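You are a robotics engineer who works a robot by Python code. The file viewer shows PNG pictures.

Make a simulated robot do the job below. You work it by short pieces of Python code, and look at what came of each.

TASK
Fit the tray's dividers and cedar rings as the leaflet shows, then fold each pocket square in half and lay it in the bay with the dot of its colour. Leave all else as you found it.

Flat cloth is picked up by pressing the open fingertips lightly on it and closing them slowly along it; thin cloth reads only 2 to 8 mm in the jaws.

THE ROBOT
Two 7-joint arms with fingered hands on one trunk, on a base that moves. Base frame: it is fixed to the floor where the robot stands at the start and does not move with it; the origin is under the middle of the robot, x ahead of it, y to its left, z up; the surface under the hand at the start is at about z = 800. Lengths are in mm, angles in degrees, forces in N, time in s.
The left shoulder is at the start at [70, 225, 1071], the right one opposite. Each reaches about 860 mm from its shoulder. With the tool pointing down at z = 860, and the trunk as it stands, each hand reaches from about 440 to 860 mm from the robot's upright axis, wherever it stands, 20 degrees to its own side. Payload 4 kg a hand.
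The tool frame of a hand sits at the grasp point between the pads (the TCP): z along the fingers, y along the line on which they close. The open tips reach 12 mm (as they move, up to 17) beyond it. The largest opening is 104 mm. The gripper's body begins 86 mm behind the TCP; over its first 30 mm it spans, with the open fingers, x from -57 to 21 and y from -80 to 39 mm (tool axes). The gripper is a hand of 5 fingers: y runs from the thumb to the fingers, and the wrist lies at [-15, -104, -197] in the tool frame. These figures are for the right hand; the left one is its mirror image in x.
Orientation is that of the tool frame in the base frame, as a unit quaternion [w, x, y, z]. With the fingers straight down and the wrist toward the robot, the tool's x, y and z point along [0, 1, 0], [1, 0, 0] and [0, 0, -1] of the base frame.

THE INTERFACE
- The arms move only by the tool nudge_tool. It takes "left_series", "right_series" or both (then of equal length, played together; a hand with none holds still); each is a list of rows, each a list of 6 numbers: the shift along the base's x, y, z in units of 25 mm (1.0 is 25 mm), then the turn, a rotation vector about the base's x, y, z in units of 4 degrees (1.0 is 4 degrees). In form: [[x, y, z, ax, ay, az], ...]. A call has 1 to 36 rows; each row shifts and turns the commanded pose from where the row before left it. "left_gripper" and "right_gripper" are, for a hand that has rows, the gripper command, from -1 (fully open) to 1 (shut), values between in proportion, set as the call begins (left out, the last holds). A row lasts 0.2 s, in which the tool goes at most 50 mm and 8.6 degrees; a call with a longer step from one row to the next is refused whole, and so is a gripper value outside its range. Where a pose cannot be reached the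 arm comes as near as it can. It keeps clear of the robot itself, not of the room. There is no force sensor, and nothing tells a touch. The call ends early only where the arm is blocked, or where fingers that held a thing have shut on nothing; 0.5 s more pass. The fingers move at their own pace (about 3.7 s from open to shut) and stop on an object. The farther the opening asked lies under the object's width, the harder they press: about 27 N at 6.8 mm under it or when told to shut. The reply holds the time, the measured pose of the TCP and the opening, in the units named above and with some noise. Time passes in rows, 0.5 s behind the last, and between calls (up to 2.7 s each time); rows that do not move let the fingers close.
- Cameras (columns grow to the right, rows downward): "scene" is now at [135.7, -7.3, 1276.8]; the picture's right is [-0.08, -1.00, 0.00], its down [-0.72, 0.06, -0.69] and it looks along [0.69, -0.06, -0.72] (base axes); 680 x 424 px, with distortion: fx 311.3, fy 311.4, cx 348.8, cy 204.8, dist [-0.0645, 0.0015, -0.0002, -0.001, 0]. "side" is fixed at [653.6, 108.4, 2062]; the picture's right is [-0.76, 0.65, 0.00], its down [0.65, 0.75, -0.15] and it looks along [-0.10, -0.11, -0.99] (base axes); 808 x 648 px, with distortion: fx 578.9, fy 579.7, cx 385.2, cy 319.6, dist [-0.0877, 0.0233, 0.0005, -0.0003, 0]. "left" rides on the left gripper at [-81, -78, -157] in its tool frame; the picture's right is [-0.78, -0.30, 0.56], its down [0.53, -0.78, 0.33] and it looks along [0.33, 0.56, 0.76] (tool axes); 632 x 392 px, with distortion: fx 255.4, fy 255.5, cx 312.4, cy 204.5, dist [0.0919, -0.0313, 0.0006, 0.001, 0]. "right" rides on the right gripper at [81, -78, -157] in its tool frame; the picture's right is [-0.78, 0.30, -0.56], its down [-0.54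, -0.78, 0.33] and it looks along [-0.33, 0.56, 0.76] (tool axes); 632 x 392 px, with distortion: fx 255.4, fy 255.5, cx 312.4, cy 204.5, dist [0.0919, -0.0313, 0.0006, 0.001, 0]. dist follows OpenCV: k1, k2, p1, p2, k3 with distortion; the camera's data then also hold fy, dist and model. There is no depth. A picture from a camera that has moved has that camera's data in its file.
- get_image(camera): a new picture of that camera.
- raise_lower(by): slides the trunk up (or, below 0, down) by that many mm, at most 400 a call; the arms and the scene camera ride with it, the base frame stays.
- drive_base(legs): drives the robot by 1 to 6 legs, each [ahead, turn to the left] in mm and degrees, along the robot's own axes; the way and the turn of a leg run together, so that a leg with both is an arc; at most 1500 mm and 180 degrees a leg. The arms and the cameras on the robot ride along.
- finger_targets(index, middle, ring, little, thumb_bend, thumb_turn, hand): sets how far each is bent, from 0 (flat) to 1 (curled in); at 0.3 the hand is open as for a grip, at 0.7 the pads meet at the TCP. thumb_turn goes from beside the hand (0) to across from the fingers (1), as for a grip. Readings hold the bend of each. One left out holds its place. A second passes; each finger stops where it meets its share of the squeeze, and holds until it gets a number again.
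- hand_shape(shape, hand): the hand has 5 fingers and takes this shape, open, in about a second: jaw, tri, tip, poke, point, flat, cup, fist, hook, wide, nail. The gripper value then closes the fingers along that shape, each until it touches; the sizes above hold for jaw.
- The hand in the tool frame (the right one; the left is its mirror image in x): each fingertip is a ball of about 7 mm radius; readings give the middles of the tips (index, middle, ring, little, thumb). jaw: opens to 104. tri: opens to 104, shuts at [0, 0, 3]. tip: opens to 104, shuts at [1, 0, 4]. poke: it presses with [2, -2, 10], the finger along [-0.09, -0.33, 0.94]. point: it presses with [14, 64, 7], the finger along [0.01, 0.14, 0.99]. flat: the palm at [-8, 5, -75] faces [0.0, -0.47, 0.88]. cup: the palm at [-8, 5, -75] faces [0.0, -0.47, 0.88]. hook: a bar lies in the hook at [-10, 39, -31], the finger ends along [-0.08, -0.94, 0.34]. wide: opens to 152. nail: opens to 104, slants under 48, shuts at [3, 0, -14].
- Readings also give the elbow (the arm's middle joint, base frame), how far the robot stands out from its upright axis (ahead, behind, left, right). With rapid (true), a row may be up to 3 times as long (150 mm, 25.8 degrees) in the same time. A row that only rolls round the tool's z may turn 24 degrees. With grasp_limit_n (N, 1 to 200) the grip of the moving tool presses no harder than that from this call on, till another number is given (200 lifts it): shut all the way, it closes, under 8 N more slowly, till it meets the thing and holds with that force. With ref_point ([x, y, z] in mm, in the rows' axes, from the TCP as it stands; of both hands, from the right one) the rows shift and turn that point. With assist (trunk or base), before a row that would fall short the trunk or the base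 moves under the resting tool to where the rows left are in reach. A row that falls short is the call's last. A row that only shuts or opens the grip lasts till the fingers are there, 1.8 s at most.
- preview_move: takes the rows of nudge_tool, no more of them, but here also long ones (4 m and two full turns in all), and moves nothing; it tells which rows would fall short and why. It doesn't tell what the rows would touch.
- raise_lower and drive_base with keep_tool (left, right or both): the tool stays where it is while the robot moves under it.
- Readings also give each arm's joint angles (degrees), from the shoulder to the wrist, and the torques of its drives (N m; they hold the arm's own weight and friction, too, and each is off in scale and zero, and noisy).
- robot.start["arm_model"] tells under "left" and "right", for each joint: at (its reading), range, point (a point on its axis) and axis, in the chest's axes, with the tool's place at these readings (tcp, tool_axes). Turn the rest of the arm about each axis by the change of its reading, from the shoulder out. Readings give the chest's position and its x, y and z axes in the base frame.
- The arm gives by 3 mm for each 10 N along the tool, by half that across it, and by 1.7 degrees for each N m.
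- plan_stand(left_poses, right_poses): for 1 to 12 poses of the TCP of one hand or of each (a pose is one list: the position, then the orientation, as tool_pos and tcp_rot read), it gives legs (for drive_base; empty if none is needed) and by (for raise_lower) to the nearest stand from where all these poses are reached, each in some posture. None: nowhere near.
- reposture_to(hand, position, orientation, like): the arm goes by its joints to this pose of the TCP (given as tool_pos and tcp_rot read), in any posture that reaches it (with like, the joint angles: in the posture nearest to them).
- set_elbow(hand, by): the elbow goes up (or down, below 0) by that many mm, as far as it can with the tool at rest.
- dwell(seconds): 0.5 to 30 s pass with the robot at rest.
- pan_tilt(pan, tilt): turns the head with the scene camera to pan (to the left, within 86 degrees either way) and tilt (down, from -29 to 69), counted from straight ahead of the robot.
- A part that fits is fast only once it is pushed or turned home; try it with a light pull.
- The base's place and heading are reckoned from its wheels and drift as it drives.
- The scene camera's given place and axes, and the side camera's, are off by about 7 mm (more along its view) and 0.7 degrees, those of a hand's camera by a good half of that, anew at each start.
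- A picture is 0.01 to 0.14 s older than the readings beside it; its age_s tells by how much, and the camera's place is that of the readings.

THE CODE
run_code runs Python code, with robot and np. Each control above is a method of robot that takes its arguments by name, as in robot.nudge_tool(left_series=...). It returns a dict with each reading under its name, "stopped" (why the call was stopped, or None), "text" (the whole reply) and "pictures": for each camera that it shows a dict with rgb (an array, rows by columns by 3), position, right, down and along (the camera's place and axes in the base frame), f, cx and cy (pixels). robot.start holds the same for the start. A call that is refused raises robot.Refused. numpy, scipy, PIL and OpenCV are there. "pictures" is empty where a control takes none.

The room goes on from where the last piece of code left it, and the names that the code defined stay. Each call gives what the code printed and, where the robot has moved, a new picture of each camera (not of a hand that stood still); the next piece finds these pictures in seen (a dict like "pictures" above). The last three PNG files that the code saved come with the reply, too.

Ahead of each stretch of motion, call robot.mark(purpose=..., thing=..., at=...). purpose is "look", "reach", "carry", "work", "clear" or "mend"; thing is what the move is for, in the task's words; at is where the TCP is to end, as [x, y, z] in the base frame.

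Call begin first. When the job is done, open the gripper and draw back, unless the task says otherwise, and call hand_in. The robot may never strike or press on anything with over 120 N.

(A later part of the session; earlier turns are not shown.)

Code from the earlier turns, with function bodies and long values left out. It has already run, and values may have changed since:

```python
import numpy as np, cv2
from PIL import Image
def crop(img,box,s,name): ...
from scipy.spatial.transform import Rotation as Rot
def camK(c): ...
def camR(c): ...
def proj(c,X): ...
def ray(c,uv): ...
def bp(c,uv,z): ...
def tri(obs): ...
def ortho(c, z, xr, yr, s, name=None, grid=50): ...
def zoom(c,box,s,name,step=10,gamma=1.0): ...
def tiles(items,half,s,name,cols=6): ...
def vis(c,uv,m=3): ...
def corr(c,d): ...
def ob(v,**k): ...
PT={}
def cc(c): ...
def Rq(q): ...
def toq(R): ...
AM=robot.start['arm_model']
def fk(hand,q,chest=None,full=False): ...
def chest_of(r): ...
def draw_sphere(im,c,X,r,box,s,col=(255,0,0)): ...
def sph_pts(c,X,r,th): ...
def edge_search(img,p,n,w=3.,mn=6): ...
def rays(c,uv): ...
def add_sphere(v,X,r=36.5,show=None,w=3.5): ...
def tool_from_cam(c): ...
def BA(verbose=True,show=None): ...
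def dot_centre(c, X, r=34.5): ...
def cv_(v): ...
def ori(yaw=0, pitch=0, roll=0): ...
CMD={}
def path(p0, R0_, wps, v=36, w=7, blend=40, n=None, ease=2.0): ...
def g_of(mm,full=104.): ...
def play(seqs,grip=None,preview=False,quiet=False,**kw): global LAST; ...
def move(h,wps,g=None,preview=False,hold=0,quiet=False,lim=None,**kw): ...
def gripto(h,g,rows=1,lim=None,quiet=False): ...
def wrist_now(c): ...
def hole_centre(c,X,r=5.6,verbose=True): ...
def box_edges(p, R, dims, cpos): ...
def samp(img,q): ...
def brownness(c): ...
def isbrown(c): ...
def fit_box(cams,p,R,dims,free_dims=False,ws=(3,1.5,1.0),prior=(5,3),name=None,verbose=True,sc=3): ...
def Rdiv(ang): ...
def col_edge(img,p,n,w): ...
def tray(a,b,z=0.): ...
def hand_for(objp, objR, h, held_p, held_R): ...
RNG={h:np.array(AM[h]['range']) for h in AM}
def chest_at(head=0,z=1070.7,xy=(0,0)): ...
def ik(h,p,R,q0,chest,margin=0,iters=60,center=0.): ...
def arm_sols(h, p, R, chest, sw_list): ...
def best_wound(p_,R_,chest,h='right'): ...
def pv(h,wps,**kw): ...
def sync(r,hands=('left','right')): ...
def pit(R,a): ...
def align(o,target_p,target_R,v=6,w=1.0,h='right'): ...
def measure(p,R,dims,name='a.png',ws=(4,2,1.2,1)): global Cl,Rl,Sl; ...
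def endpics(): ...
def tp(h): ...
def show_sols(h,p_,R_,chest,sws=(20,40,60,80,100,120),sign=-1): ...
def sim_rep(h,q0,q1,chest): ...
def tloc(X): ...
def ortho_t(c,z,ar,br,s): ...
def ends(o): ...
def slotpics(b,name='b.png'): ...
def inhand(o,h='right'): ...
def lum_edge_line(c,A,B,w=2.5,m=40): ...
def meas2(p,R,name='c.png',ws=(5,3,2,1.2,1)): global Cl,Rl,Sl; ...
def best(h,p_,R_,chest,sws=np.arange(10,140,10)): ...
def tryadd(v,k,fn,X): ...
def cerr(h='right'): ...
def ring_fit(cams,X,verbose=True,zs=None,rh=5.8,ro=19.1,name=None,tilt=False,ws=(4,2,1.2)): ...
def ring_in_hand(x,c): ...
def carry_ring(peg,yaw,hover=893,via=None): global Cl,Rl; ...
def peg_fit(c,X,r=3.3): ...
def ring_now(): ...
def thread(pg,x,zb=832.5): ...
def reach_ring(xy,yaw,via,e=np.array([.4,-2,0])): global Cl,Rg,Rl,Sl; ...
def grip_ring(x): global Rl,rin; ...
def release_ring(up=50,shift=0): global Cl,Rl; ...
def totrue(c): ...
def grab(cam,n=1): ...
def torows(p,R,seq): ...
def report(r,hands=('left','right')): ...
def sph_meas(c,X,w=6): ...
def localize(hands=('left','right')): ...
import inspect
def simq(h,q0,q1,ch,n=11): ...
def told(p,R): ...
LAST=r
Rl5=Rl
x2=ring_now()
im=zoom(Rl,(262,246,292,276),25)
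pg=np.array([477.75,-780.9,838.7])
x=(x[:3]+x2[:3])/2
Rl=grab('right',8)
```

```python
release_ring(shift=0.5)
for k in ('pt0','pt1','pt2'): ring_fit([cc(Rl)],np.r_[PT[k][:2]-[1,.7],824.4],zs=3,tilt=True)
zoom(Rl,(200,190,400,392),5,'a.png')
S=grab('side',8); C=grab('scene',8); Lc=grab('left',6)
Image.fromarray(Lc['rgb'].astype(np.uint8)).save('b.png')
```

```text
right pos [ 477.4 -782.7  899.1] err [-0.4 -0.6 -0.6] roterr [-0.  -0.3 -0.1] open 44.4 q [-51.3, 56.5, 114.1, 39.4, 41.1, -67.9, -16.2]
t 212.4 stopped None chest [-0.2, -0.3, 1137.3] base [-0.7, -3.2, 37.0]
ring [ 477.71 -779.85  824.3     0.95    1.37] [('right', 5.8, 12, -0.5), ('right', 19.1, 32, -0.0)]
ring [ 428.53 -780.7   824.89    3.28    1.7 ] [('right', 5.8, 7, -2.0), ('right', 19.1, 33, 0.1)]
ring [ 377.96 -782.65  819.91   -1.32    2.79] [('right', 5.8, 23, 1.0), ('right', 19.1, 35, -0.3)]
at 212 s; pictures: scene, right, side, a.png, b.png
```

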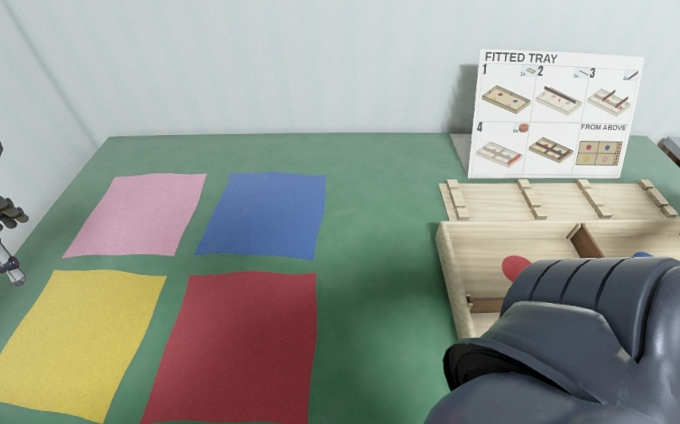

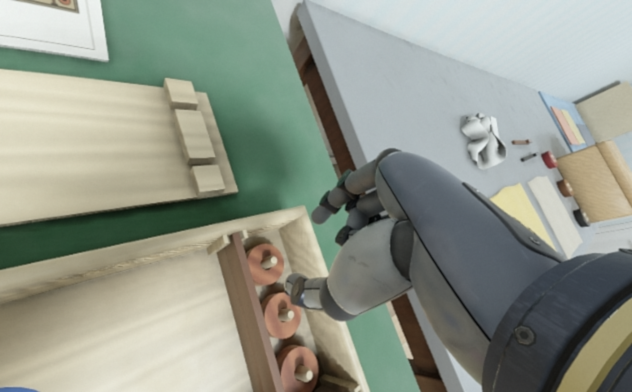

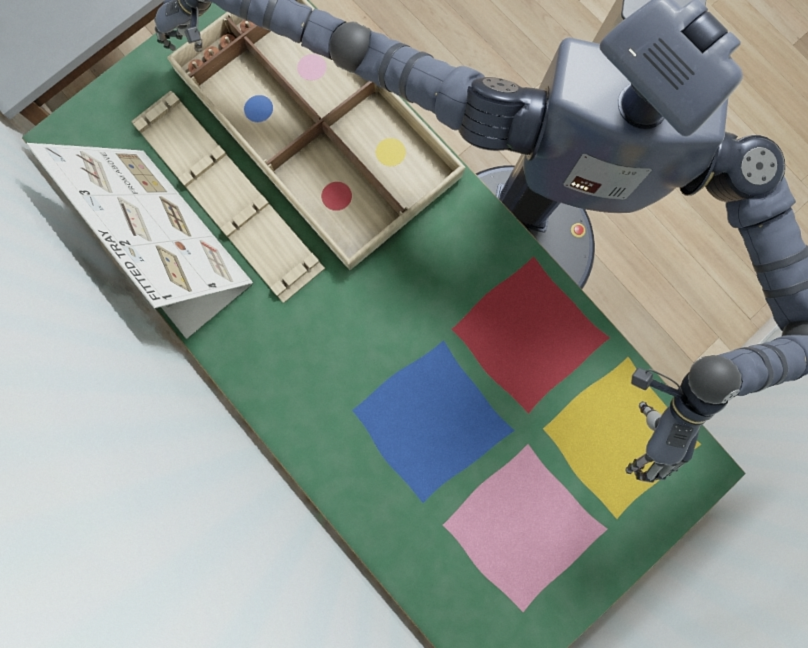

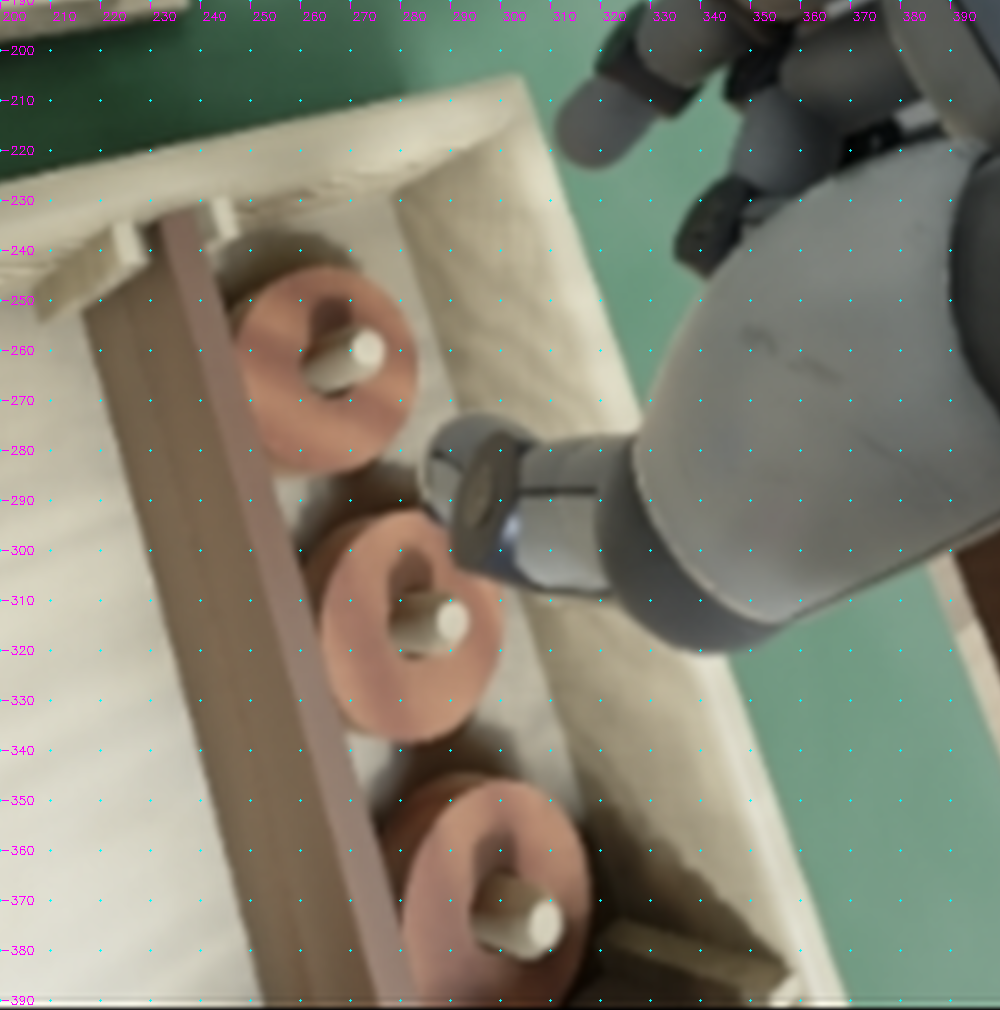

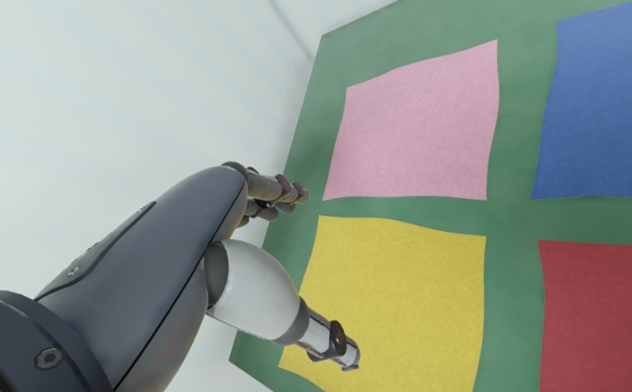

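```python
C=grab('scene',16); S=grab('side',12)
zoom(C,(465,45,650,185),6,'a.png')
ortho(cc(S),801,(150,780),(40,680),1.6,'b.png')
ortho(cc(C),801,(150,780),(40,680),1.6,'c.png')
```

```text
at 212 s; pictures: a.png, b.png, c.png
```

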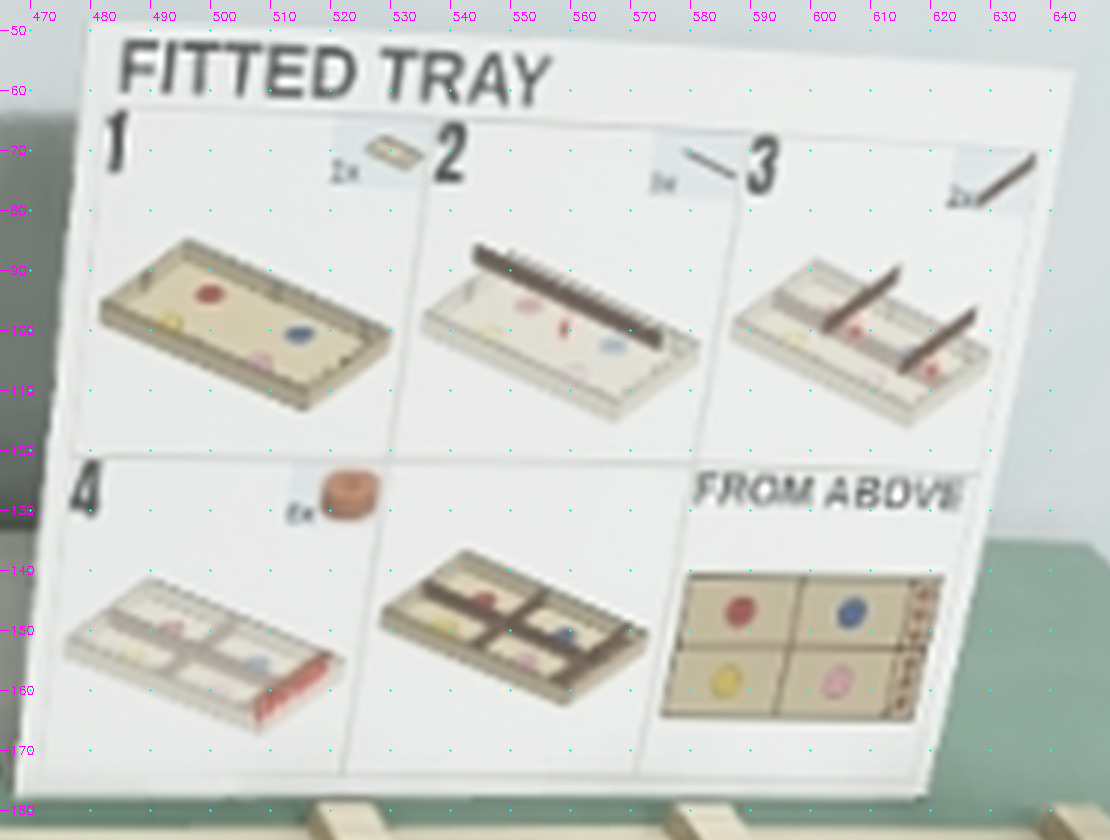

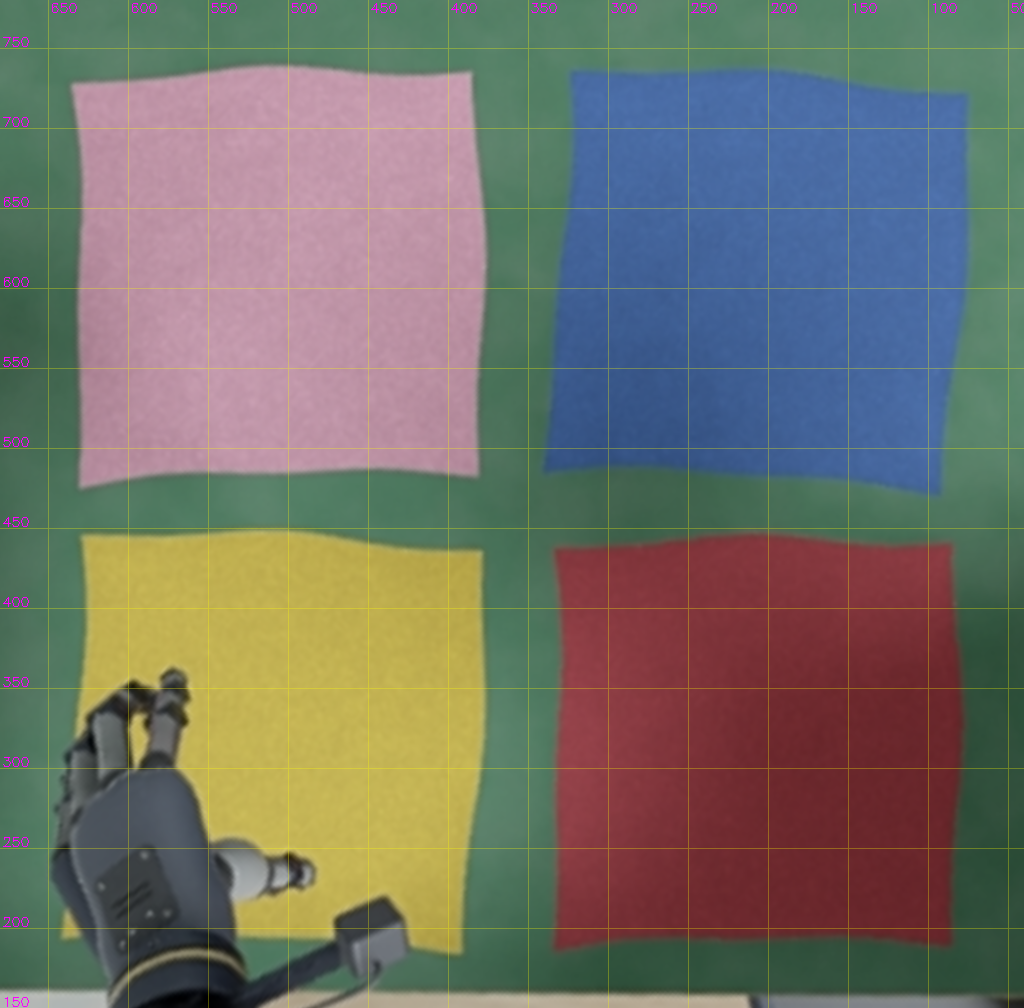

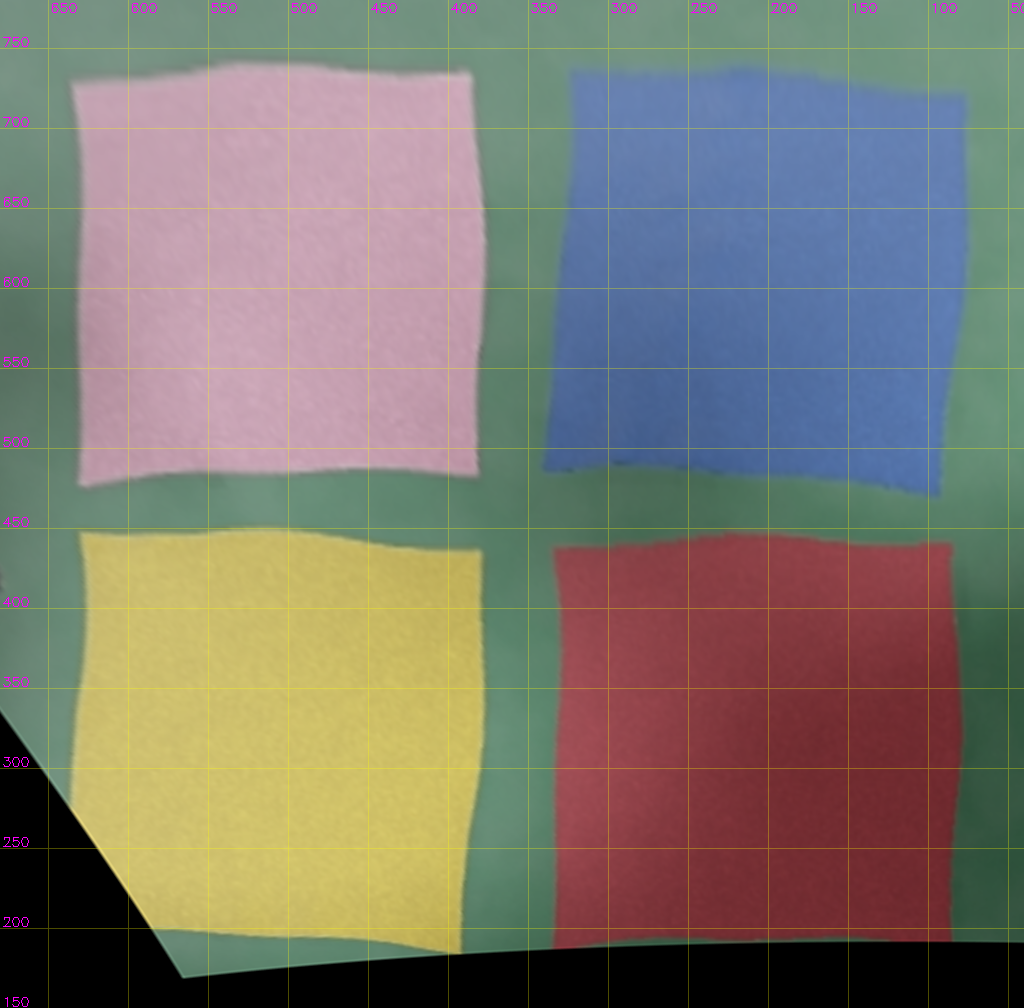

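```python
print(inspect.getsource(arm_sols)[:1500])
import time
t=time.time(); s=arm_sols('left',np.array([400,300,820.]),ori(0),chest_at(0,1140),np.arange(10,140,10)); print(time.time()-t)
for h in ('left','right'): print(h,RNG[h].tolist()); print(np.round(AM[h]['point'],0).tolist())
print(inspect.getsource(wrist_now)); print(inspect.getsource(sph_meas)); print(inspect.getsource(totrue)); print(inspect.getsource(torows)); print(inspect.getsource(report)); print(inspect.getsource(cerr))
```

```text
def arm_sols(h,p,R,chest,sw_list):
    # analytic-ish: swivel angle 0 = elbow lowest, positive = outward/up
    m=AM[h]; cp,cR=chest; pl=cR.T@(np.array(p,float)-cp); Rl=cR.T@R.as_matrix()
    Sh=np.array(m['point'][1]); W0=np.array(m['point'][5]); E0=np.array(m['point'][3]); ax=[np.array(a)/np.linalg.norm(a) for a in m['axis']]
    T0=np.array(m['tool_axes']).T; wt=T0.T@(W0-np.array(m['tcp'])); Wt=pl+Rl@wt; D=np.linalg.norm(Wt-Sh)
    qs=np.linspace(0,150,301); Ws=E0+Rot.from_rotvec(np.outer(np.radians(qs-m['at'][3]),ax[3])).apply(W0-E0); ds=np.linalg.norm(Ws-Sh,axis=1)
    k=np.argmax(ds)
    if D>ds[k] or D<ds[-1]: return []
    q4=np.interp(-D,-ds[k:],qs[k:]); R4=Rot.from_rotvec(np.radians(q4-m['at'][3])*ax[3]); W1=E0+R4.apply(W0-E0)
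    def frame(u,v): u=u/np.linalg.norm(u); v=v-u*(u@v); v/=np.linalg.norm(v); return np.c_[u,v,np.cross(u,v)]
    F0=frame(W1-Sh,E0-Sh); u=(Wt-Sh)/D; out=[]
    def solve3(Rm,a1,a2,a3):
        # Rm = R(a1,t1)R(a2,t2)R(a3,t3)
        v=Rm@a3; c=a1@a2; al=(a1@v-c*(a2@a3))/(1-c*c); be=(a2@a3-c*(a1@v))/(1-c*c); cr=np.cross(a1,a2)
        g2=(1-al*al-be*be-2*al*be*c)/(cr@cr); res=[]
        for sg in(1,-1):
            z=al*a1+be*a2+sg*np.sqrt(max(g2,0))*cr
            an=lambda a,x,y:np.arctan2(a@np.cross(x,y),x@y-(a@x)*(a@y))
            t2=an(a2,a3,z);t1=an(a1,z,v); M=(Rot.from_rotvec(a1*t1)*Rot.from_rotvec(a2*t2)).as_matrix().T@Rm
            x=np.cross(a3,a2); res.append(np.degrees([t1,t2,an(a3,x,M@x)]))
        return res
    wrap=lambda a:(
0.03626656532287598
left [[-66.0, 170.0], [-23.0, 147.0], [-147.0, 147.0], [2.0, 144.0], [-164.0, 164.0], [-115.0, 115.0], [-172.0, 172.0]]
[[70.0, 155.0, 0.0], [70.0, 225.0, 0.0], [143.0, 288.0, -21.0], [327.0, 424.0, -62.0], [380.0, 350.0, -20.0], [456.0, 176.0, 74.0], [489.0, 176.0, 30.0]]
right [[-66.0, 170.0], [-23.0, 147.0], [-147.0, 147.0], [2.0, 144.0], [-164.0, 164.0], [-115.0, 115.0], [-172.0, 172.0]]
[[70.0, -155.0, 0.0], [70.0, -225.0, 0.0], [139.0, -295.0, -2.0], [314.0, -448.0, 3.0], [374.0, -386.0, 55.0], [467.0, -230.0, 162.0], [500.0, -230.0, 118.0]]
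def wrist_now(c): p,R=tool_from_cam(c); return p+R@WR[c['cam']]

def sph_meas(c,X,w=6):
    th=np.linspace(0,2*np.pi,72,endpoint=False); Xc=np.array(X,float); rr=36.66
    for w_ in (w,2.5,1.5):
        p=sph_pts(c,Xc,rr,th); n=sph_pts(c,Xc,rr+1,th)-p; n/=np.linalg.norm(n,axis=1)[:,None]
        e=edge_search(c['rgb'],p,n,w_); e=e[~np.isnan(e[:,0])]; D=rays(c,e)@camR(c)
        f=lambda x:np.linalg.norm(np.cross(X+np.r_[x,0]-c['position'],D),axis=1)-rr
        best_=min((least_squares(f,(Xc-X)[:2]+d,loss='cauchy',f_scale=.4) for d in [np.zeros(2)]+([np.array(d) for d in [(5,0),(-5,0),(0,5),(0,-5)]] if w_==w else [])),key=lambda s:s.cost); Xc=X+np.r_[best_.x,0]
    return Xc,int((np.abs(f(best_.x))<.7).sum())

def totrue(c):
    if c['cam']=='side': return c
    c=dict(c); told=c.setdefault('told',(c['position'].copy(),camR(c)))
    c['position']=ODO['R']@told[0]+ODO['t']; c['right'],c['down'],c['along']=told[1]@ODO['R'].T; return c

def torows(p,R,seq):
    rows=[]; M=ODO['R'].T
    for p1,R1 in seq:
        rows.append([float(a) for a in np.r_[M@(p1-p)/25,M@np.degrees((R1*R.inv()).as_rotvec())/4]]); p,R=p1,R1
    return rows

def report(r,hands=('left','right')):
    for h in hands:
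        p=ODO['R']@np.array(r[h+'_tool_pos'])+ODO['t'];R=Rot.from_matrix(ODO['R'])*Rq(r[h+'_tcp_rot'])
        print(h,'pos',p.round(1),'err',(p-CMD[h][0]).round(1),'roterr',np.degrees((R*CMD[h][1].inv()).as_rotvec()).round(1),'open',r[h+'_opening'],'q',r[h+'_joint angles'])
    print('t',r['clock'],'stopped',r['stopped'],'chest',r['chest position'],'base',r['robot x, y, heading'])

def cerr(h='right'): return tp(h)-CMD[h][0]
at 212 s; pictures: none, as the robot has not moved
```

```python
def rodr(a,t):
    t=np.asarray(t); K=np.array([[0,-a[2],a[1]],[a[2],0,-a[0]],[-a[1],a[0],0]])
    return np.eye(3)+np.sin(t)[...,None,None]*K+(1-np.cos(t))[...,None,None]*(K@K)
def vik(h,P,R,sws=np.arange(10,121,10)):
    # P (N,3), R (N,3,3) in chest frame -> q (N,S,7), elbow (N,S,3), wrist (N,3), D
    m=AM[h]; Sh=np.array(m['point'][1]); W0=np.array(m['point'][5]); E0=np.array(m['point'][3]); ax=[np.array(a)/np.linalg.norm(a) for a in m['axis']]; at=np.array(m['at'])
    T0=np.array(m['tool_axes']).T; wt=T0.T@(W0-np.array(m['tcp'])); Wt=P+R@wt; D=np.linalg.norm(Wt-Sh,axis=1)
    qs=np.linspace(0,150,301); ds=np.linalg.norm(E0+rodr(ax[3],np.radians(qs-at[3]))@(W0-E0)-Sh,axis=1); k=np.argmax(ds)
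    q4=np.interp(-D,-ds[k:],qs[k:]); R4=rodr(ax[3],np.radians(q4-at[3])); W1=E0+R4@(W0-E0)
    def frame(u,v):
        u=u/np.linalg.norm(u,axis=-1,keepdims=True); v=v-u*(u*v).sum(-1,keepdims=True); v=v/np.linalg.norm(v,axis=-1,keepdims=True); return np.stack([u,v,np.cross(u,v)],-1)
    F0=frame(W1-Sh,np.broadcast_to(E0-Sh,W1.shape)); u=((Wt-Sh)/D[:,None])[:,None,:]; s=(np.radians(sws)*(-1 if h=='right' else 1))[None,:,None]; z=np.array([0,0,-1.])
    v=z*np.cos(s)+np.cross(u,z)*np.sin(s)+u*(u@z)[...,None]*(1-np.cos(s)); Rs=frame(np.broadcast_to(u,v.shape),v)@F0.transpose(0,2,1)[:,None]
    Rw=(Rs@R4[:,None]).swapaxes(-1,-2)@(R@T0.T)[:,None]
    an=lambda a,x,y:np.arctan2(np.cross(x,y)@a,(x*y).sum(-1)-(x@a)*(y@a))
    def solve3(Rm,a1,a2,a3,at3):
        v=Rm@a3; c=a1@a2; al=(v@a1-c*(a2@a3))/(1-c*c); be=(a2@a3-c*(v@a1))/(1-c*c); cr=np.cross(a1,a2); g2=(1-al*al-be*be-2*al*be*c)/(cr@cr); res=[]
        for sg in(1,-1):
            zz=al[...,None]*a1+be[...,None]*a2+sg*np.sqrt(np.maximum(g2,0))[...,None]*cr
            t2=an(a2,np.broadcast_to(a3,zz.shape),zz); t1=an(a1,zz,v); M=(rodr(a1,t1)@rodr(a2,t2)).swapaxes(-1,-2)@Rm; x=np.cross(a3,a2)
            res.append((np.degrees(np.stack([t1,t2,an(a3,np.broadcast_to(x,zz.shape),M@x)],-1))+at3+180)%360-180)
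        return res
    A=solve3(Rs,*ax[:3],at[:3]); B=solve3(Rw,*ax[4:],at[4:])
    qa=np.where((np.abs(A[0][...,1])<=90)[...,None],A[0],A[1]); qb=np.where((B[0][...,1]<0)[...,None],B[0],B[1])
    q=np.concatenate([qa,np.broadcast_to(q4[:,None,None],qa.shape[:2]+(1,)),qb],-1)
    return q,Sh+Rs@(E0-Sh),Wt,D
def boxd(X,lo,hi): return np.linalg.norm(np.maximum(np.maximum(lo-X,X-hi),0),axis=-1)
def comfort(h,p,R,B,sws=np.arange(10,121,10),full=False):
    # B (N,4): bx,by,heading,chest z ; returns score (deg margin) per stand
    Rz=rodr(np.array([0,0,1.]),np.radians(B[:,2])); P=np.einsum('nji,nj->ni',Rz,np.array(p,float)-B[:,[0,1,3]]); Rl=Rz.transpose(0,2,1)@R.as_matrix()
    q,E,W,D=vik(h,P,Rl,sws); mg=np.minimum(q-RNG[h][:,0],RNG[h][:,1]-q).min(-1)
    mg=np.minimum(mg,(641-D)[:,None]*1.0)
    lo=np.array([-120,-150,-260]);hi=np.array([140,150,260])
    d=np.min([boxd(E*(1-t)+W[:,None]*t,lo,hi) for t in (0,.33,.66,1)],0)-45
    cam=P+Rl@np.array([81 if h=='right' else -81,-78,-157]); d=np.minimum(d,(boxd(cam,lo,hi)-25)[:,None])
    ez=E[...,2]+B[:,3:4]-60-860
    sc=np.minimum(np.minimum(mg,d/2),ez/2); k=sc.argmax(1); i=np.arange(len(k))
    return (sc[i,k],q[i,k],sws[k],D,d[i,k]) if full else sc[i,k]
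print(comfort('right',(836.8,123,845),ori(10),np.array([[0,-3,36.7,1137.]]),full=True))
CL={'red':(313,210),'blue':(603,207),'yellow':(316,508),'pink':(608,507)}
BAY={'red':(433.5,-313),'yellow':(271,-312),'blue':(431,-601),'pink':(268.5,-600)}
def pick_poses(c,opt,roll=0,half=107):
    cx,cy=CL[c]; out=[]
    for z in (811,960):
        if opt==2: out+=[('left',(cx,cy+half,z),ori(0,0,roll)),('right',(cx,cy-half,z),ori(0,0,roll))]
        else: out+=[('left',(cx-half,cy,z),ori(90,0,roll)),('right',(cx+half,cy,z),ori(90,0,roll))]
    return out
def place_poses(c,roll=0,half=107,pitch=0):
    cx,cy=BAY[c]; out=[]
    for dx,z in ((-60,960),(-60,910),(35,825)):
        out+=[('left',(cx+dx,cy+half,z),ori(0,pitch,roll)),('right',(cx+dx,cy-half,z),ori(0,pitch,roll))]
    return out
def score(poses,B): return np.min([comfort(h,p,R,B) for h,p,R in poses],0)
print(ori(0,0,20).apply([0,0,-100]))
HS=np.arange(-90,91,5.); ZS=np.arange(1020,1441,60.)
B0=np.array([[0,-3,h,z] for h in HS for z in ZS])
for c in CL:
    for opt in (1,2):
        for roll in (0,-20,20):
            s=score(pick_poses(c,opt,roll),B0); k=s.argmax(); print('pick',c,opt,roll,B0[k],s[k].round(0))
    for roll in (0,-20):
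      for pitch in (0,15):
        s=score(place_poses(c,roll,pitch=pitch),B0); k=s.argmax(); print('place',c,roll,pitch,B0[k],s[k].round(0))
```

```text
(array([40.13508292]), array([[ 60.18975076,  26.78079166, -30.65764438,  48.10430471,  21.83070281, -67.70443082,  30.97356196]]), array([40]), array([600.86491708]), array([246.96462598]))
[  0.         -34.20201433  93.96926208]
pick red 1 0 [   0.   -3.   10. 1440.] 12.0
pick red 1 -20 [   0.   -3.   40. 1440.] 1.0
pick red 1 20 [   0.   -3.   40. 1440.] 14.0
pick red 2 0 [   0.   -3.   10. 1440.] 20.0
pick red 2 -20 [   0.   -3.   30. 1380.] 17.0
pick red 2 20 [   0.   -3.    5. 1440.] 18.0
place red 0 0 [   0.   -3.  -30. 1200.] 26.0
place red 0 15 [   0.   -3.  -25. 1440.] 19.0
place red -20 0 [   0.   -3.  -25. 1440.] 33.0
place red -20 15 [   0.   -3.  -25. 1440.] 29.0
pick blue 1 0 [   0.   -3.   30. 1140.] 11.0
pick blue 1 -20 [   0.   -3.   35. 1200.] 14.0
pick blue 1 20 [   0.   -3.   35. 1080.] -20.0
pick blue 2 0 [   0.   -3.   15. 1260.] 39.0
pick blue 2 -20 [   0.   -3.   20. 1260.] 28.0
pick blue 2 20 [   0.   -3.   15. 1260.] 45.0
place blue 0 0 [   0.   -3.  -35. 1020.] -18.0
place blue 0 15 [   0.   -3.  -40. 1020.] -6.0
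place blue -20 0 [   0.   -3.  -40. 1020.] 13.0
place blue -20 15 [   0.   -3.  -45. 1080.] 16.0
pick yellow 1 0 [   0.   -3.   65. 1260.] 33.0
pick yellow 1 -20 [   0.   -3.   65. 1320.] 41.0
pick yellow 1 20 [   0.   -3.   60. 1260.] 25.0
pick yellow 2 0 [   0.   -3.   55. 1200.] 22.0
pick yellow 2 -20 [   0.   -3.   50. 1140.] 6.0
pick yellow 2 20 [   0.   -3.   45. 1320.] 20.0
place yellow 0 0 [   0.   -3.  -75. 1380.] 11.0
place yellow 0 15 [   0.   -3.  -15. 1440.] 6.0
place yellow -20 0 [   0.   -3.  -50. 1440.] -0.0
place yellow -20 15 [   0.   -3.  -25. 1440.] 12.0
pick pink 1 0 [   0.   -3.   60. 1080.] -50.0
pick pink 1 -20 [   0.   -3.   60. 1080.] -1.0
pick pink 1 20 [   0.   -3.   55. 1080.] -110.0
pick pink 2 0 [   0.   -3.   25. 1080.] -31.0
pick pink 2 -20 [   0.   -3.   25. 1080.] -82.0
pick pink 2 20 [   0.   -3.   25. 1080.] 7.0
place pink 0 0 [   0.   -3.  -55. 1020.] 5.0
place pink 0 15 [   0.   -3.  -60. 1080.] -1.0
place pink -20 0 [   0.   -3.  -60. 1020.] 14.0
place pink -20 15 [   0.   -3.  -60. 1140.] 9.0
at 212 s; pictures: none, as the robot has not moved
```

```python
B1=np.array([[bx,by,h,z] for bx in (-150,-75,0) for by in (-240,-160,-80,0,80,160,240) for h in np.arange(-80,81,10.) for z in (1080,1170,1260,1350)])
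SC={}
for c in CL:
    for opt in (1,2): SC['pick',c,opt]=score(pick_poses(c,opt,0),B1)
    SC['place',c,0]=score(place_poses(c,0),B1)
for key,s in SC.items():
    print(key)
    for bx in (0,-75,-150):
        row=[]
        for by in (-240,-160,-80,0,80,160,240):
            m=np.where((B1[:,0]==bx)&(B1[:,1]==by))[0]; k=m[s[m].argmax()]; row.append('%4d(%3d,%4d)'%(s[k],B1[k,2],B1[k,3]))
        print('  %4d'%bx,' '.join(row))
```

```text
('pick', 'red', 1)
     0   27( 60,1170)   24( 60,1260)   16( 60,1260)    8( 10,1350)    3( 10,1080)    6(-20,1350)   18(-20,1080)
   -75   28( 50,1170)   25( 50,1350)   16( 50,1260)    8( 50,1170)   12(  0,1350)   17(  0,1260)   21(-20,1170)
  -150   26( 50,1170)   24( 40,1260)   19( 40,1260)   11( 40,1170)    5(  0,1260)    9(-10,1170)   10(-20,1170)
('pick', 'red', 2)
     0   19( 50,1260)   16( 40,1260)   16( 30,1260)   14( 20,1350)    6( 20,1350)    3( 10,1350)    2(  0,1350)
   -75   24( 50,1260)   24( 40,1350)   24( 30,1260)   20( 20,1350)   16( 10,1350)   11( 10,1350)   11(  0,1350)
  -150   29( 40,1170)   28( 30,1260)   30( 20,1260)   31( 10,1350)   29( 10,1350)   23(  0,1350)   23(  0,1350)
('place', 'red', 0)
     0   12(-10,1350)   16(-20,1350)   21(-20,1350)   24(-30,1170)   23(-40,1260)   20(-40,1170)   -4(-30,1080)
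   -75   21(-10,1350)   27(-10,1350)   27(-20,1350)   27(-20,1080)   25(-30,1170)   15(-30,1080)  -24(-30,1080)
  -150   33(-10,1350)   35(-10,1350)   31(-20,1170)   30(-20,1170)   17(-20,1080)  -15(-20,1080)  -81(-30,1080)
('pick', 'blue', 1)
     0  -26( 60,1080)   -1( 50,1080)    7( 40,1080)    9( 30,1080)    5( 20,1080)    0( 10,1080)   -1( 10,1080)
   -75  -89( 50,1080)  -49( 50,1080)  -40( 40,1080)  -27( 40,1080)  -26( 30,1080)  -33( 20,1080)  -42( 20,1080)
  -150 -150( 50,1080) -124( 50,1080) -107( 40,1080)  -94( 40,1080)  -88( 30,1080) -103( 30,1080) -105( 20,1080)
('pick', 'blue', 2)
     0    2( 20,1080)   27( 30,1080)   36( 20,1170)   38( 20,1260)   41( 10,1260)   44(  0,1260)   44(  0,1260)
   -75  -36( 20,1080)   -1( 20,1080)   25( 20,1080)   36( 20,1080)   44( 10,1170)   42(  0,1080)   44(  0,1080)
  -150 -102( 20,1080)  -69( 10,1080)  -21( 10,1080)   10( 10,1080)   17( 10,1080)   31(  0,1080)   33(  0,1080)
('place', 'blue', 0)
     0   23(-40,1170)   22(-40,1170)   14(-40,1080)  -29(-30,1080) -101(-40,1080) -166(-40,1080) -233(-40,1080)
   -75   28(-30,1170)   20(-30,1170)   -1(-30,1080)  -55(-30,1080) -126(-30,1080) -202(-30,1080) -274(-40,1080)
  -150   24(-20,1080)    3(-20,1080)  -54(-20,1080) -110(-30,1080) -165(-30,1080) -228(-30,1080) -302(-30,1080)
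('pick', 'yellow', 1)
     0  -34( 80,1080)   26( 70,1080)   34( 60,1170)   31( 60,1260)   27( 60,1170)   22( 60,1170)   13( 60,1350)
   -75  -74( 70,1080)   -2( 70,1080)   30( 60,1080)   29( 60,1080)   26( 50,1170)   23( 50,1350)   14( 50,1350)
  -150 -106( 70,1080)  -41( 70,1080)   -3( 70,1080)   18( 60,1080)   25( 50,1260)   24( 40,1260)   17( 40,1170)
('pick', 'yellow', 2)
     0 -115( 50,1080)  -36( 40,1080)   12( 50,1080)   19( 50,1170)   18( 40,1260)   17( 30,1350)   17( 20,1350)
   -75 -121( 40,1080)  -49( 40,1080)    4( 40,1080)   21( 50,1170)   24( 40,1170)   24( 30,1170)   23( 20,1350)
  -150 -157( 40,1080)  -93( 40,1080)  -20( 30,1080)   22( 40,1080)   29( 40,1170)   28( 30,1260)   30( 20,1260)
('place', 'yellow', 0)
     0  -22(-80,1260)  -22(-80,1080)  -16(-50,1080)   10(-70,1350)    9(-40,1080)   11(-50,1170)    8(-60,1080)
   -75   -2(  0,1350)    0(-10,1350)   11(-20,1350)   14(-30,1170)   16(-40,1170)   18(-50,1170)   13(-50,1080)
  -150   10(-10,1350)   15(-20,1350)   20(-20,1350)   23(-30,1170)   22(-40,1260)   19(-40,1170)    2(-40,1080)
('pick', 'pink', 1)
     0 -201( 70,1080) -155( 60,1080)  -95( 60,1080)  -48( 60,1080)  -22( 50,1080)   -4( 50,1080)    4( 40,1080)
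   -75 -262( 70,1080) -204( 60,1080) -148( 60,1080) -119( 60,1080)  -82( 50,1080)  -53( 50,1080)  -36( 40,1080)
  -150 -313( 60,1080) -257( 60,1080) -216( 60,1080) -189( 50,1080) -144( 50,1080) -127( 50,1080) -104( 40,1080)
('pick', 'pink', 2)
     0 -214( 30,1080) -151( 30,1080)  -96( 30,1080)  -40( 20,1080)    8( 20,1080)   31( 30,1080)   37( 20,1170)
   -75 -260( 30,1080) -205( 30,1080) -147( 20,1080)  -82( 20,1080)  -31( 20,1080)    1( 20,1080)   26( 20,1080)
  -150 -314( 30,1080) -255( 20,1080) -191( 20,1080) -135( 20,1080)  -98( 20,1080)  -60( 10,1080)  -14( 10,1080)
('place', 'pink', 0)
     0    9(-40,1080)   11(-50,1350)   15(-60,1170)    0(-50,1170)  -48(-50,1080) -119(-50,1080) -191(-50,1080)
   -75   14(-30,1080)   17(-50,1170)   15(-50,1170)   -7(-40,1170)  -51(-40,1080) -130(-40,1080) -209(-40,1080)
  -150   22(-40,1170)   21(-50,1170)   13(-40,1080)  -30(-30,1080)  -93(-40,1080) -158(-40,1080) -226(-40,1080)
at 212 s; pictures: none, as the robot has not moved
```

```python
def pv2(wl,wr,n=30):
    sl=path(*CMD['left'],wl,n=n); sr=path(*CMD['right'],wr,n=n)
    return robot.preview_move(left_series=torows(*CMD['left'],sl),right_series=torows(*CMD['right'],sr))['text'].split('\n')[0][:330]
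Hd=36.7; Rz=Rot.from_euler('z',Hd,degrees=True)
for half,vr in ((107,0),(107,5),(107,10),(95,0),(85,0),(70,0)):
    pl=Rz.apply([520,half,900]); pr=Rz.apply([520,-half,900])
    print(half,vr,pv2([(Rz.apply([520,200,920]),ori(Hd,0,-vr)),(pl,None)],[((600,-300,920),ori(-10)),(Rz.apply([520,-200,920]),ori(Hd,0,vr)),(pr,None)]))
zoom(grab('left',10),(310,30,560,240),4,'a.png')
```

```text
107 0 every row is in reach
107 5 every row is in reach
107 10 every row is in reach
95 0 every row is in reach
85 0 every row is in reach
70 0 every row is in reach
at 212 s; pictures: scene, side, a.png
```

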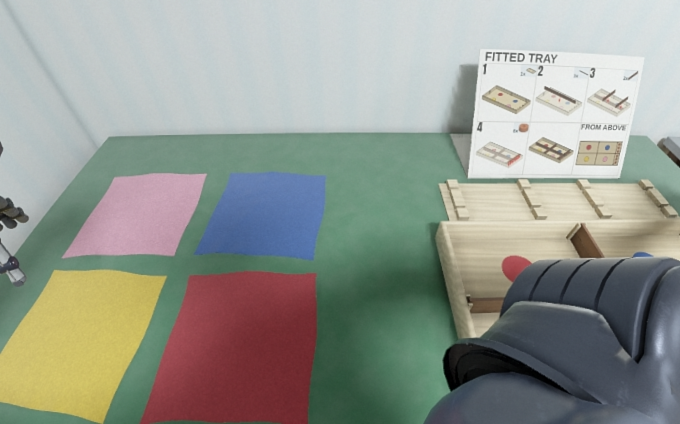

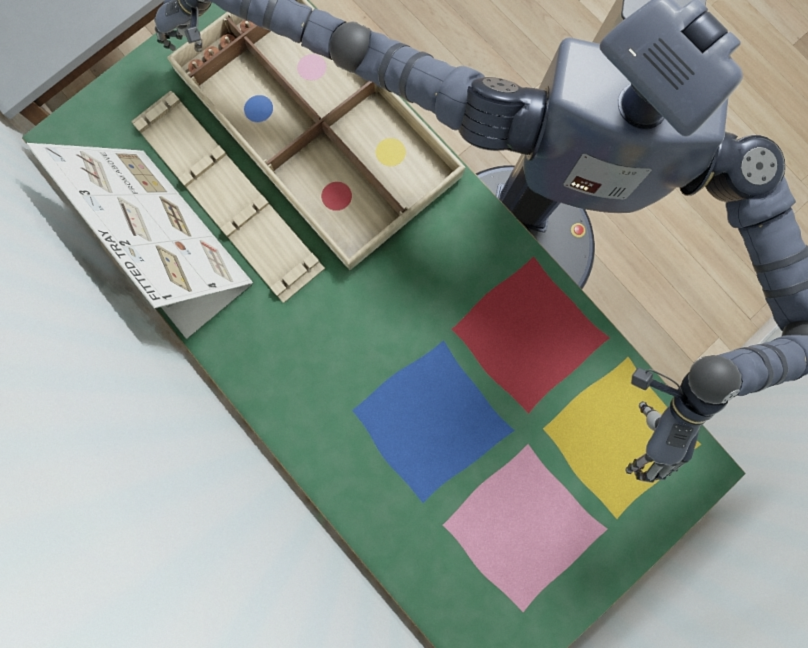

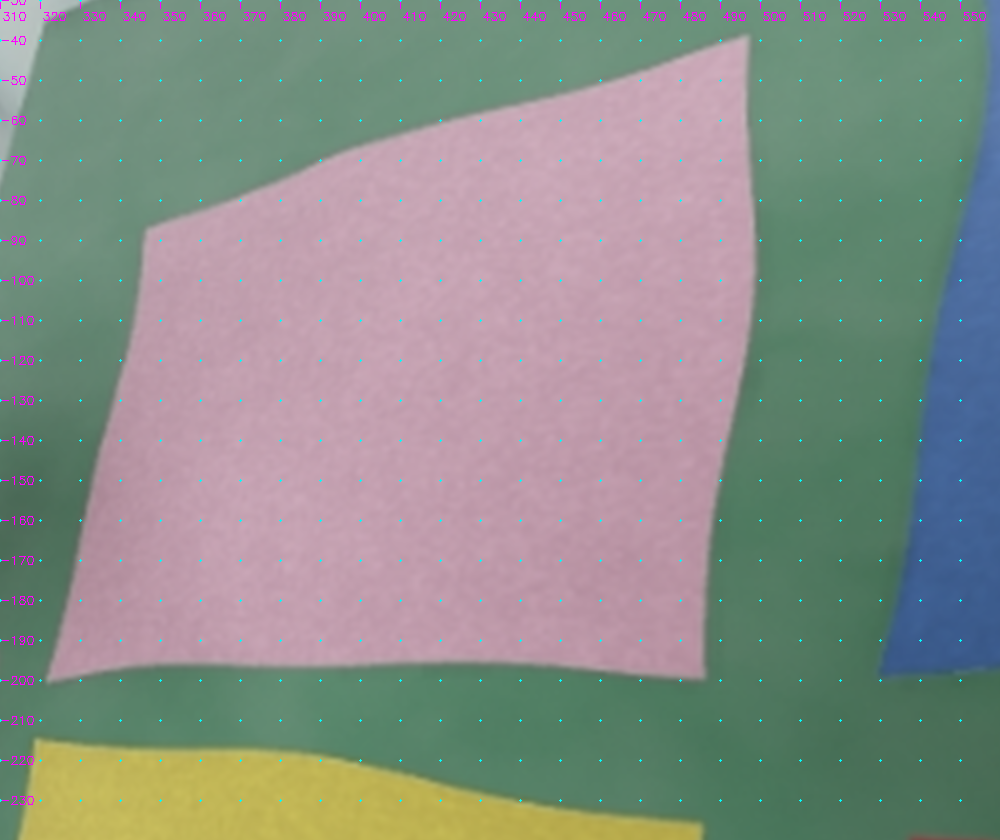

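```python
S=grab('side',10); Lc=grab('left',1); p,R=tool_from_cam(Lc)
im=zoom(S,(615,350,715,430),10)
for tx in (-81,-95,-110):
    for ty in (-60,-78,-100):
        u=proj(cc(S),p+R@np.array([tx,ty,-167.]))[0]; q=(int((u[0]-615)*10),int((u[1]-350)*10)); cv2.circle(im,q,3,(255,0,0),-1); cv2.putText(im,'%d,%d'%(tx,ty),q,0,.4,(0,0,255),1)
Image.fromarray(im).save('a.png')
VR=6
def ori2(h,yaw=0,pitch=0,vr=None): vr=VR if vr is None else vr; return ori(yaw,pitch,-vr if h=='left' else vr)
def pick_poses(c,opt=2,half=107):
    cx,cy=CL[c]; out=[]
    for z in (811,990):
        if opt==2: out+=[('left',(cx,cy+half,z),ori2('left')),('right',(cx,cy-half,z),ori2('right'))]
        else: out+=[('left',(cx-half,cy,z),ori2('left',90)),('right',(cx+half,cy,z),ori2('right',90))]
    return out
def place_poses(c,half=107,dirn=-1):
    cx,cy=BAY[c]; out=[]
    for dx,z,pt in (((62,990,10),(62,918,12),(-30,846,20),(-30,900,20)) if dirn<0 else ((-62,990,0),(-62,918,0),(33,843,0))):
        out+=[('left',(cx+dx,cy+half,z),ori2('left',0,pt)),('right',(cx+dx,cy-half,z),ori2('right',0,pt))]
    return out
BX=(0,-75,-150,-225);BY=(-240,-160,-80,0,80,160)
B1=np.array([[bx,by,h,z] for bx in BX for by in BY for h in np.arange(-70,71,10.) for z in (1080,1170,1260,1350)])
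SC={}
for c in CL:
    SC['pick',c]=score(pick_poses(c),B1); SC['place',c]=score(place_poses(c),B1)
for key,s in SC.items():
    print(key)
    for bx in BX:
        row=[]
        for by in BY:
            m=np.where((B1[:,0]==bx)&(B1[:,1]==by))[0]; k=m[s[m].argmax()]; row.append('%4d(%3d,%4d)'%(s[k],B1[k,2],B1[k,3]))
        print('  %4d'%bx,' '.join(row))
```

```text
('pick', 'red')
     0   19( 40,1260)   17( 30,1350)   17( 20,1350)   12( 20,1350)    2( 20,1350)   -1( 10,1350)
   -75   25( 40,1170)   24( 30,1260)   25( 20,1260)   19( 20,1350)   13( 10,1350)    6(  0,1350)
  -150   29( 40,1170)   30( 30,1260)   32( 20,1260)   30( 10,1350)   24( 10,1350)   19(  0,1350)
  -225   25( 30,1080)   34( 30,1080)   35( 20,1170)   38( 10,1170)   37( 10,1350)   34(  0,1350)
('place', 'red')
     0   21(  0,1350)   23(-10,1350)   24(  0,1350)   22(-20,1350)   20(-30,1350)   15(-40,1260)
   -75   32(-10,1350)   38(-10,1350)   31(-10,1350)   28(-30,1350)   21(-30,1260)   15(-30,1170)
  -150   42(-10,1350)   43(-10,1350)   39(-20,1350)   29(-20,1260)   21(-20,1080)   -4(-20,1170)
  -225   40(-10,1260)   42(-10,1260)   31(-10,1170)   15(-10,1170)  -21(-10,1170)  -65(-20,1170)
('pick', 'blue')
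     0    8( 20,1080)   26( 20,1080)   38( 20,1170)   41( 20,1260)   42( 10,1350)   42(  0,1260)
   -75  -50( 20,1080)  -11( 10,1080)   21( 10,1080)   36( 10,1080)   46( 10,1170)   45(  0,1080)
  -150 -112( 10,1080)  -60( 10,1080)  -16( 10,1080)    2( 10,1080)   16(  0,1080)   33(  0,1080)
  -225 -167( 10,1080) -119( 10,1080)  -87( 10,1080)  -70( 10,1080)  -53(  0,1080)  -33(  0,1080)
('place', 'blue')
     0   20(-30,1350)   14(-40,1260)    7(-40,1170)  -21(-30,1080)  -84(-30,1170) -161(-30,1170)
   -75   27(-30,1350)   18(-30,1260)   -9(-30,1170)  -65(-30,1170) -125(-30,1170) -189(-30,1170)
  -150   25(-20,1170)   10(-20,1170)  -33(-20,1170) -102(-20,1170) -172(-20,1170) -234(-30,1170)
  -225   -1(-10,1170)  -46(-20,1170)  -90(-20,1170) -141(-20,1170) -208(-20,1170) -277(-20,1170)
('pick', 'yellow')
     0 -104( 40,1080)  -33( 40,1080)    2( 40,1080)   21( 50,1170)   18( 40,1260)   18( 30,1260)
   -75 -138( 40,1080)  -61( 30,1080)   -4( 40,1080)   21( 40,1170)   27( 40,1260)   26( 30,1260)
  -150 -154( 30,1080)  -79( 30,1080)  -20( 30,1080)   13( 30,1080)   29( 40,1170)   30( 30,1260)
  -225 -187( 30,1080) -125( 30,1080)  -64( 20,1080)   -6( 20,1080)   28( 30,1080)   33( 30,1080)
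('place', 'yellow')
     0   -2(  0,1350)   -1(-10,1350)   -1(-30,1350)    2(-60,1350)    5(-40,1350)    4(-50,1350)
   -75    1( 10,1350)    0(  0,1350)    4(-20,1350)   10(-20,1350)   12(-40,1350)   10(-50,1350)
  -150   19(  0,1350)   21(-10,1350)   24(  0,1350)   20(-20,1350)   18(-30,1350)   14(-40,1260)
  -225   30(-10,1350)   36(-10,1350)   32(-10,1350)   27(-20,1350)   23(-30,1350)   15(-30,1170)
('pick', 'pink')
     0 -227( 30,1080) -164( 20,1080)  -94( 20,1080)  -28( 20,1080)   13( 20,1080)   30( 20,1080)
   -75 -269( 20,1080) -200( 20,1080) -135( 20,1080)  -87( 20,1080)  -45( 20,1080)    3( 10,1080)
  -150 -307( 20,1080) -243( 20,1080) -194( 20,1080) -149( 20,1080) -102( 10,1080)  -51( 10,1080)
  -225 -352( 20,1080) -301( 20,1080) -254( 20,1080) -210( 10,1080) -159( 10,1080) -112( 10,1080)
('place', 'pink')
     0    3(-70,1350)    3(-40,1350)    6(-60,1260)   -3(-50,1080)  -40(-40,1080) -119(-40,1080)
   -75   12(-20,1350)   10(-50,1350)    9(-50,1260)   -5(-40,1080)  -65(-40,1170) -134(-40,1170)
  -150   19(-30,1350)   16(-40,1350)   11(-40,1170)  -22(-30,1080)  -80(-30,1170) -158(-30,1170)
  -225   26(-30,1350)   17(-30,1170)    0(-30,1170)  -56(-30,1170) -117(-30,1170) -181(-30,1170)
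at 212 s; pictures: a.png
```

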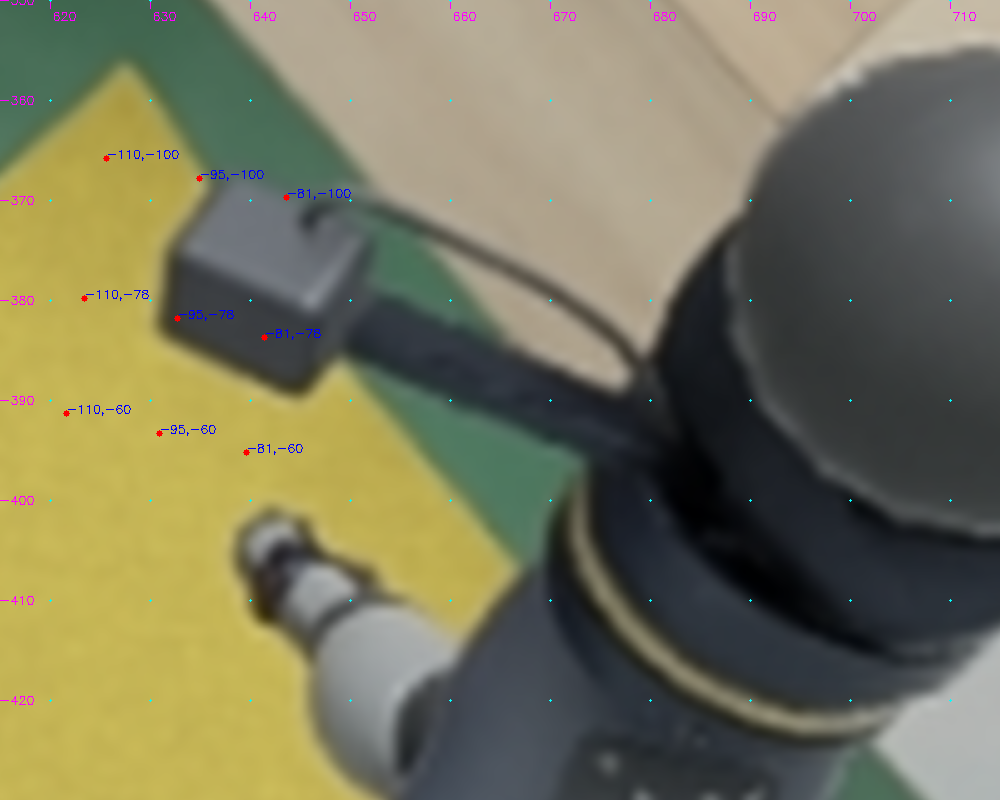

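```python
VR=4
ortho(cc(S),0,(-1200,400),(-1200,1200),.45,'a.png',grid=200)
def cloth_outline(c,col,z=801.2,xr=(150,780),yr=(40,680),seed=None,s=2):
    im=ortho(cc(c),z,xr,yr,s,grid=0).astype(np.float32); im=cv2.GaussianBlur(im,(0,0),1.2)
    ch=im/np.maximum(im.sum(2,keepdims=True),1); sx,sy=seed if seed is not None else CL[col]
    i,j=int((xr[1]-sx)*s),int((yr[1]-sy)*s); ref=ch[i-10:i+10,j-10:j+10].mean((0,1))
    if col=='pink': f=im[...,0]-im[...,1]; m=f>(f[i-10:i+10,j-10:j+10].mean()-45)/2
    elif col=='red': f=im[...,0]-im[...,1]; m=f>(f[i-10:i+10,j-10:j+10].mean()-40)/2
    elif col=='blue': f=im[...,2]-im[...,1]; m=f>(f[i-10:i+10,j-10:j+10].mean()-22)/2
    else: f=im[...,0]-im[...,2]; m=f>(f[i-10:i+10,j-10:j+10].mean()-20)/2
    n,lab=cv2.connectedComponents(m.astype(np.uint8)); m=(lab==lab[i,j]).astype(np.uint8)
    ct=max(cv2.findContours(m,cv2.RETR_EXTERNAL,cv2.CHAIN_APPROX_NONE)[0],key=len)[:,0,:].astype(float)
    return np.c_[xr[1]-ct[:,1]/s,yr[1]-ct[:,0]/s]
def cloth_geom(O):
    c0=O.mean(0); K=np.array([O[np.argmax((O-c0)@np.array(d))] for d in ((-1,-1),(1,-1),(1,1),(-1,1))])  # nr, fr, fl, nl
    return K
C=grab('scene',10)
OUT={}
for col in CL:
    for nm,c in (('side',S),('scene',C)):
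        O=cloth_outline(c,col); OUT[col,nm]=O; print(col,nm,cloth_geom(O).round(1).tolist())
```

```text
red side [[190.0, 87.0], [438.5, 85.0], [437.5, 332.0], [187.0, 333.0]]
red scene [[191.5, 86.0], [439.0, 85.5], [437.5, 332.5], [187.5, 334.5]]
blue side [[472.0, 94.0], [720.0, 76.0], [735.5, 321.5], [487.5, 339.5]]
blue scene [[470.5, 94.5], [720.0, 78.0], [734.5, 322.0], [487.0, 339.5]]
yellow side [[185.0, 394.0], [435.0, 380.5], [445.5, 626.5], [197.0, 531.5]]
yellow scene [[184.5, 392.5], [433.5, 379.5], [446.5, 628.0], [203.0, 588.0]]
pink side [[483.0, 383.0], [733.0, 386.0], [728.0, 633.0], [477.5, 630.0]]
pink scene [[482.5, 382.5], [732.5, 386.0], [729.0, 633.0], [478.0, 630.5]]
at 212 s; pictures: a.png
```

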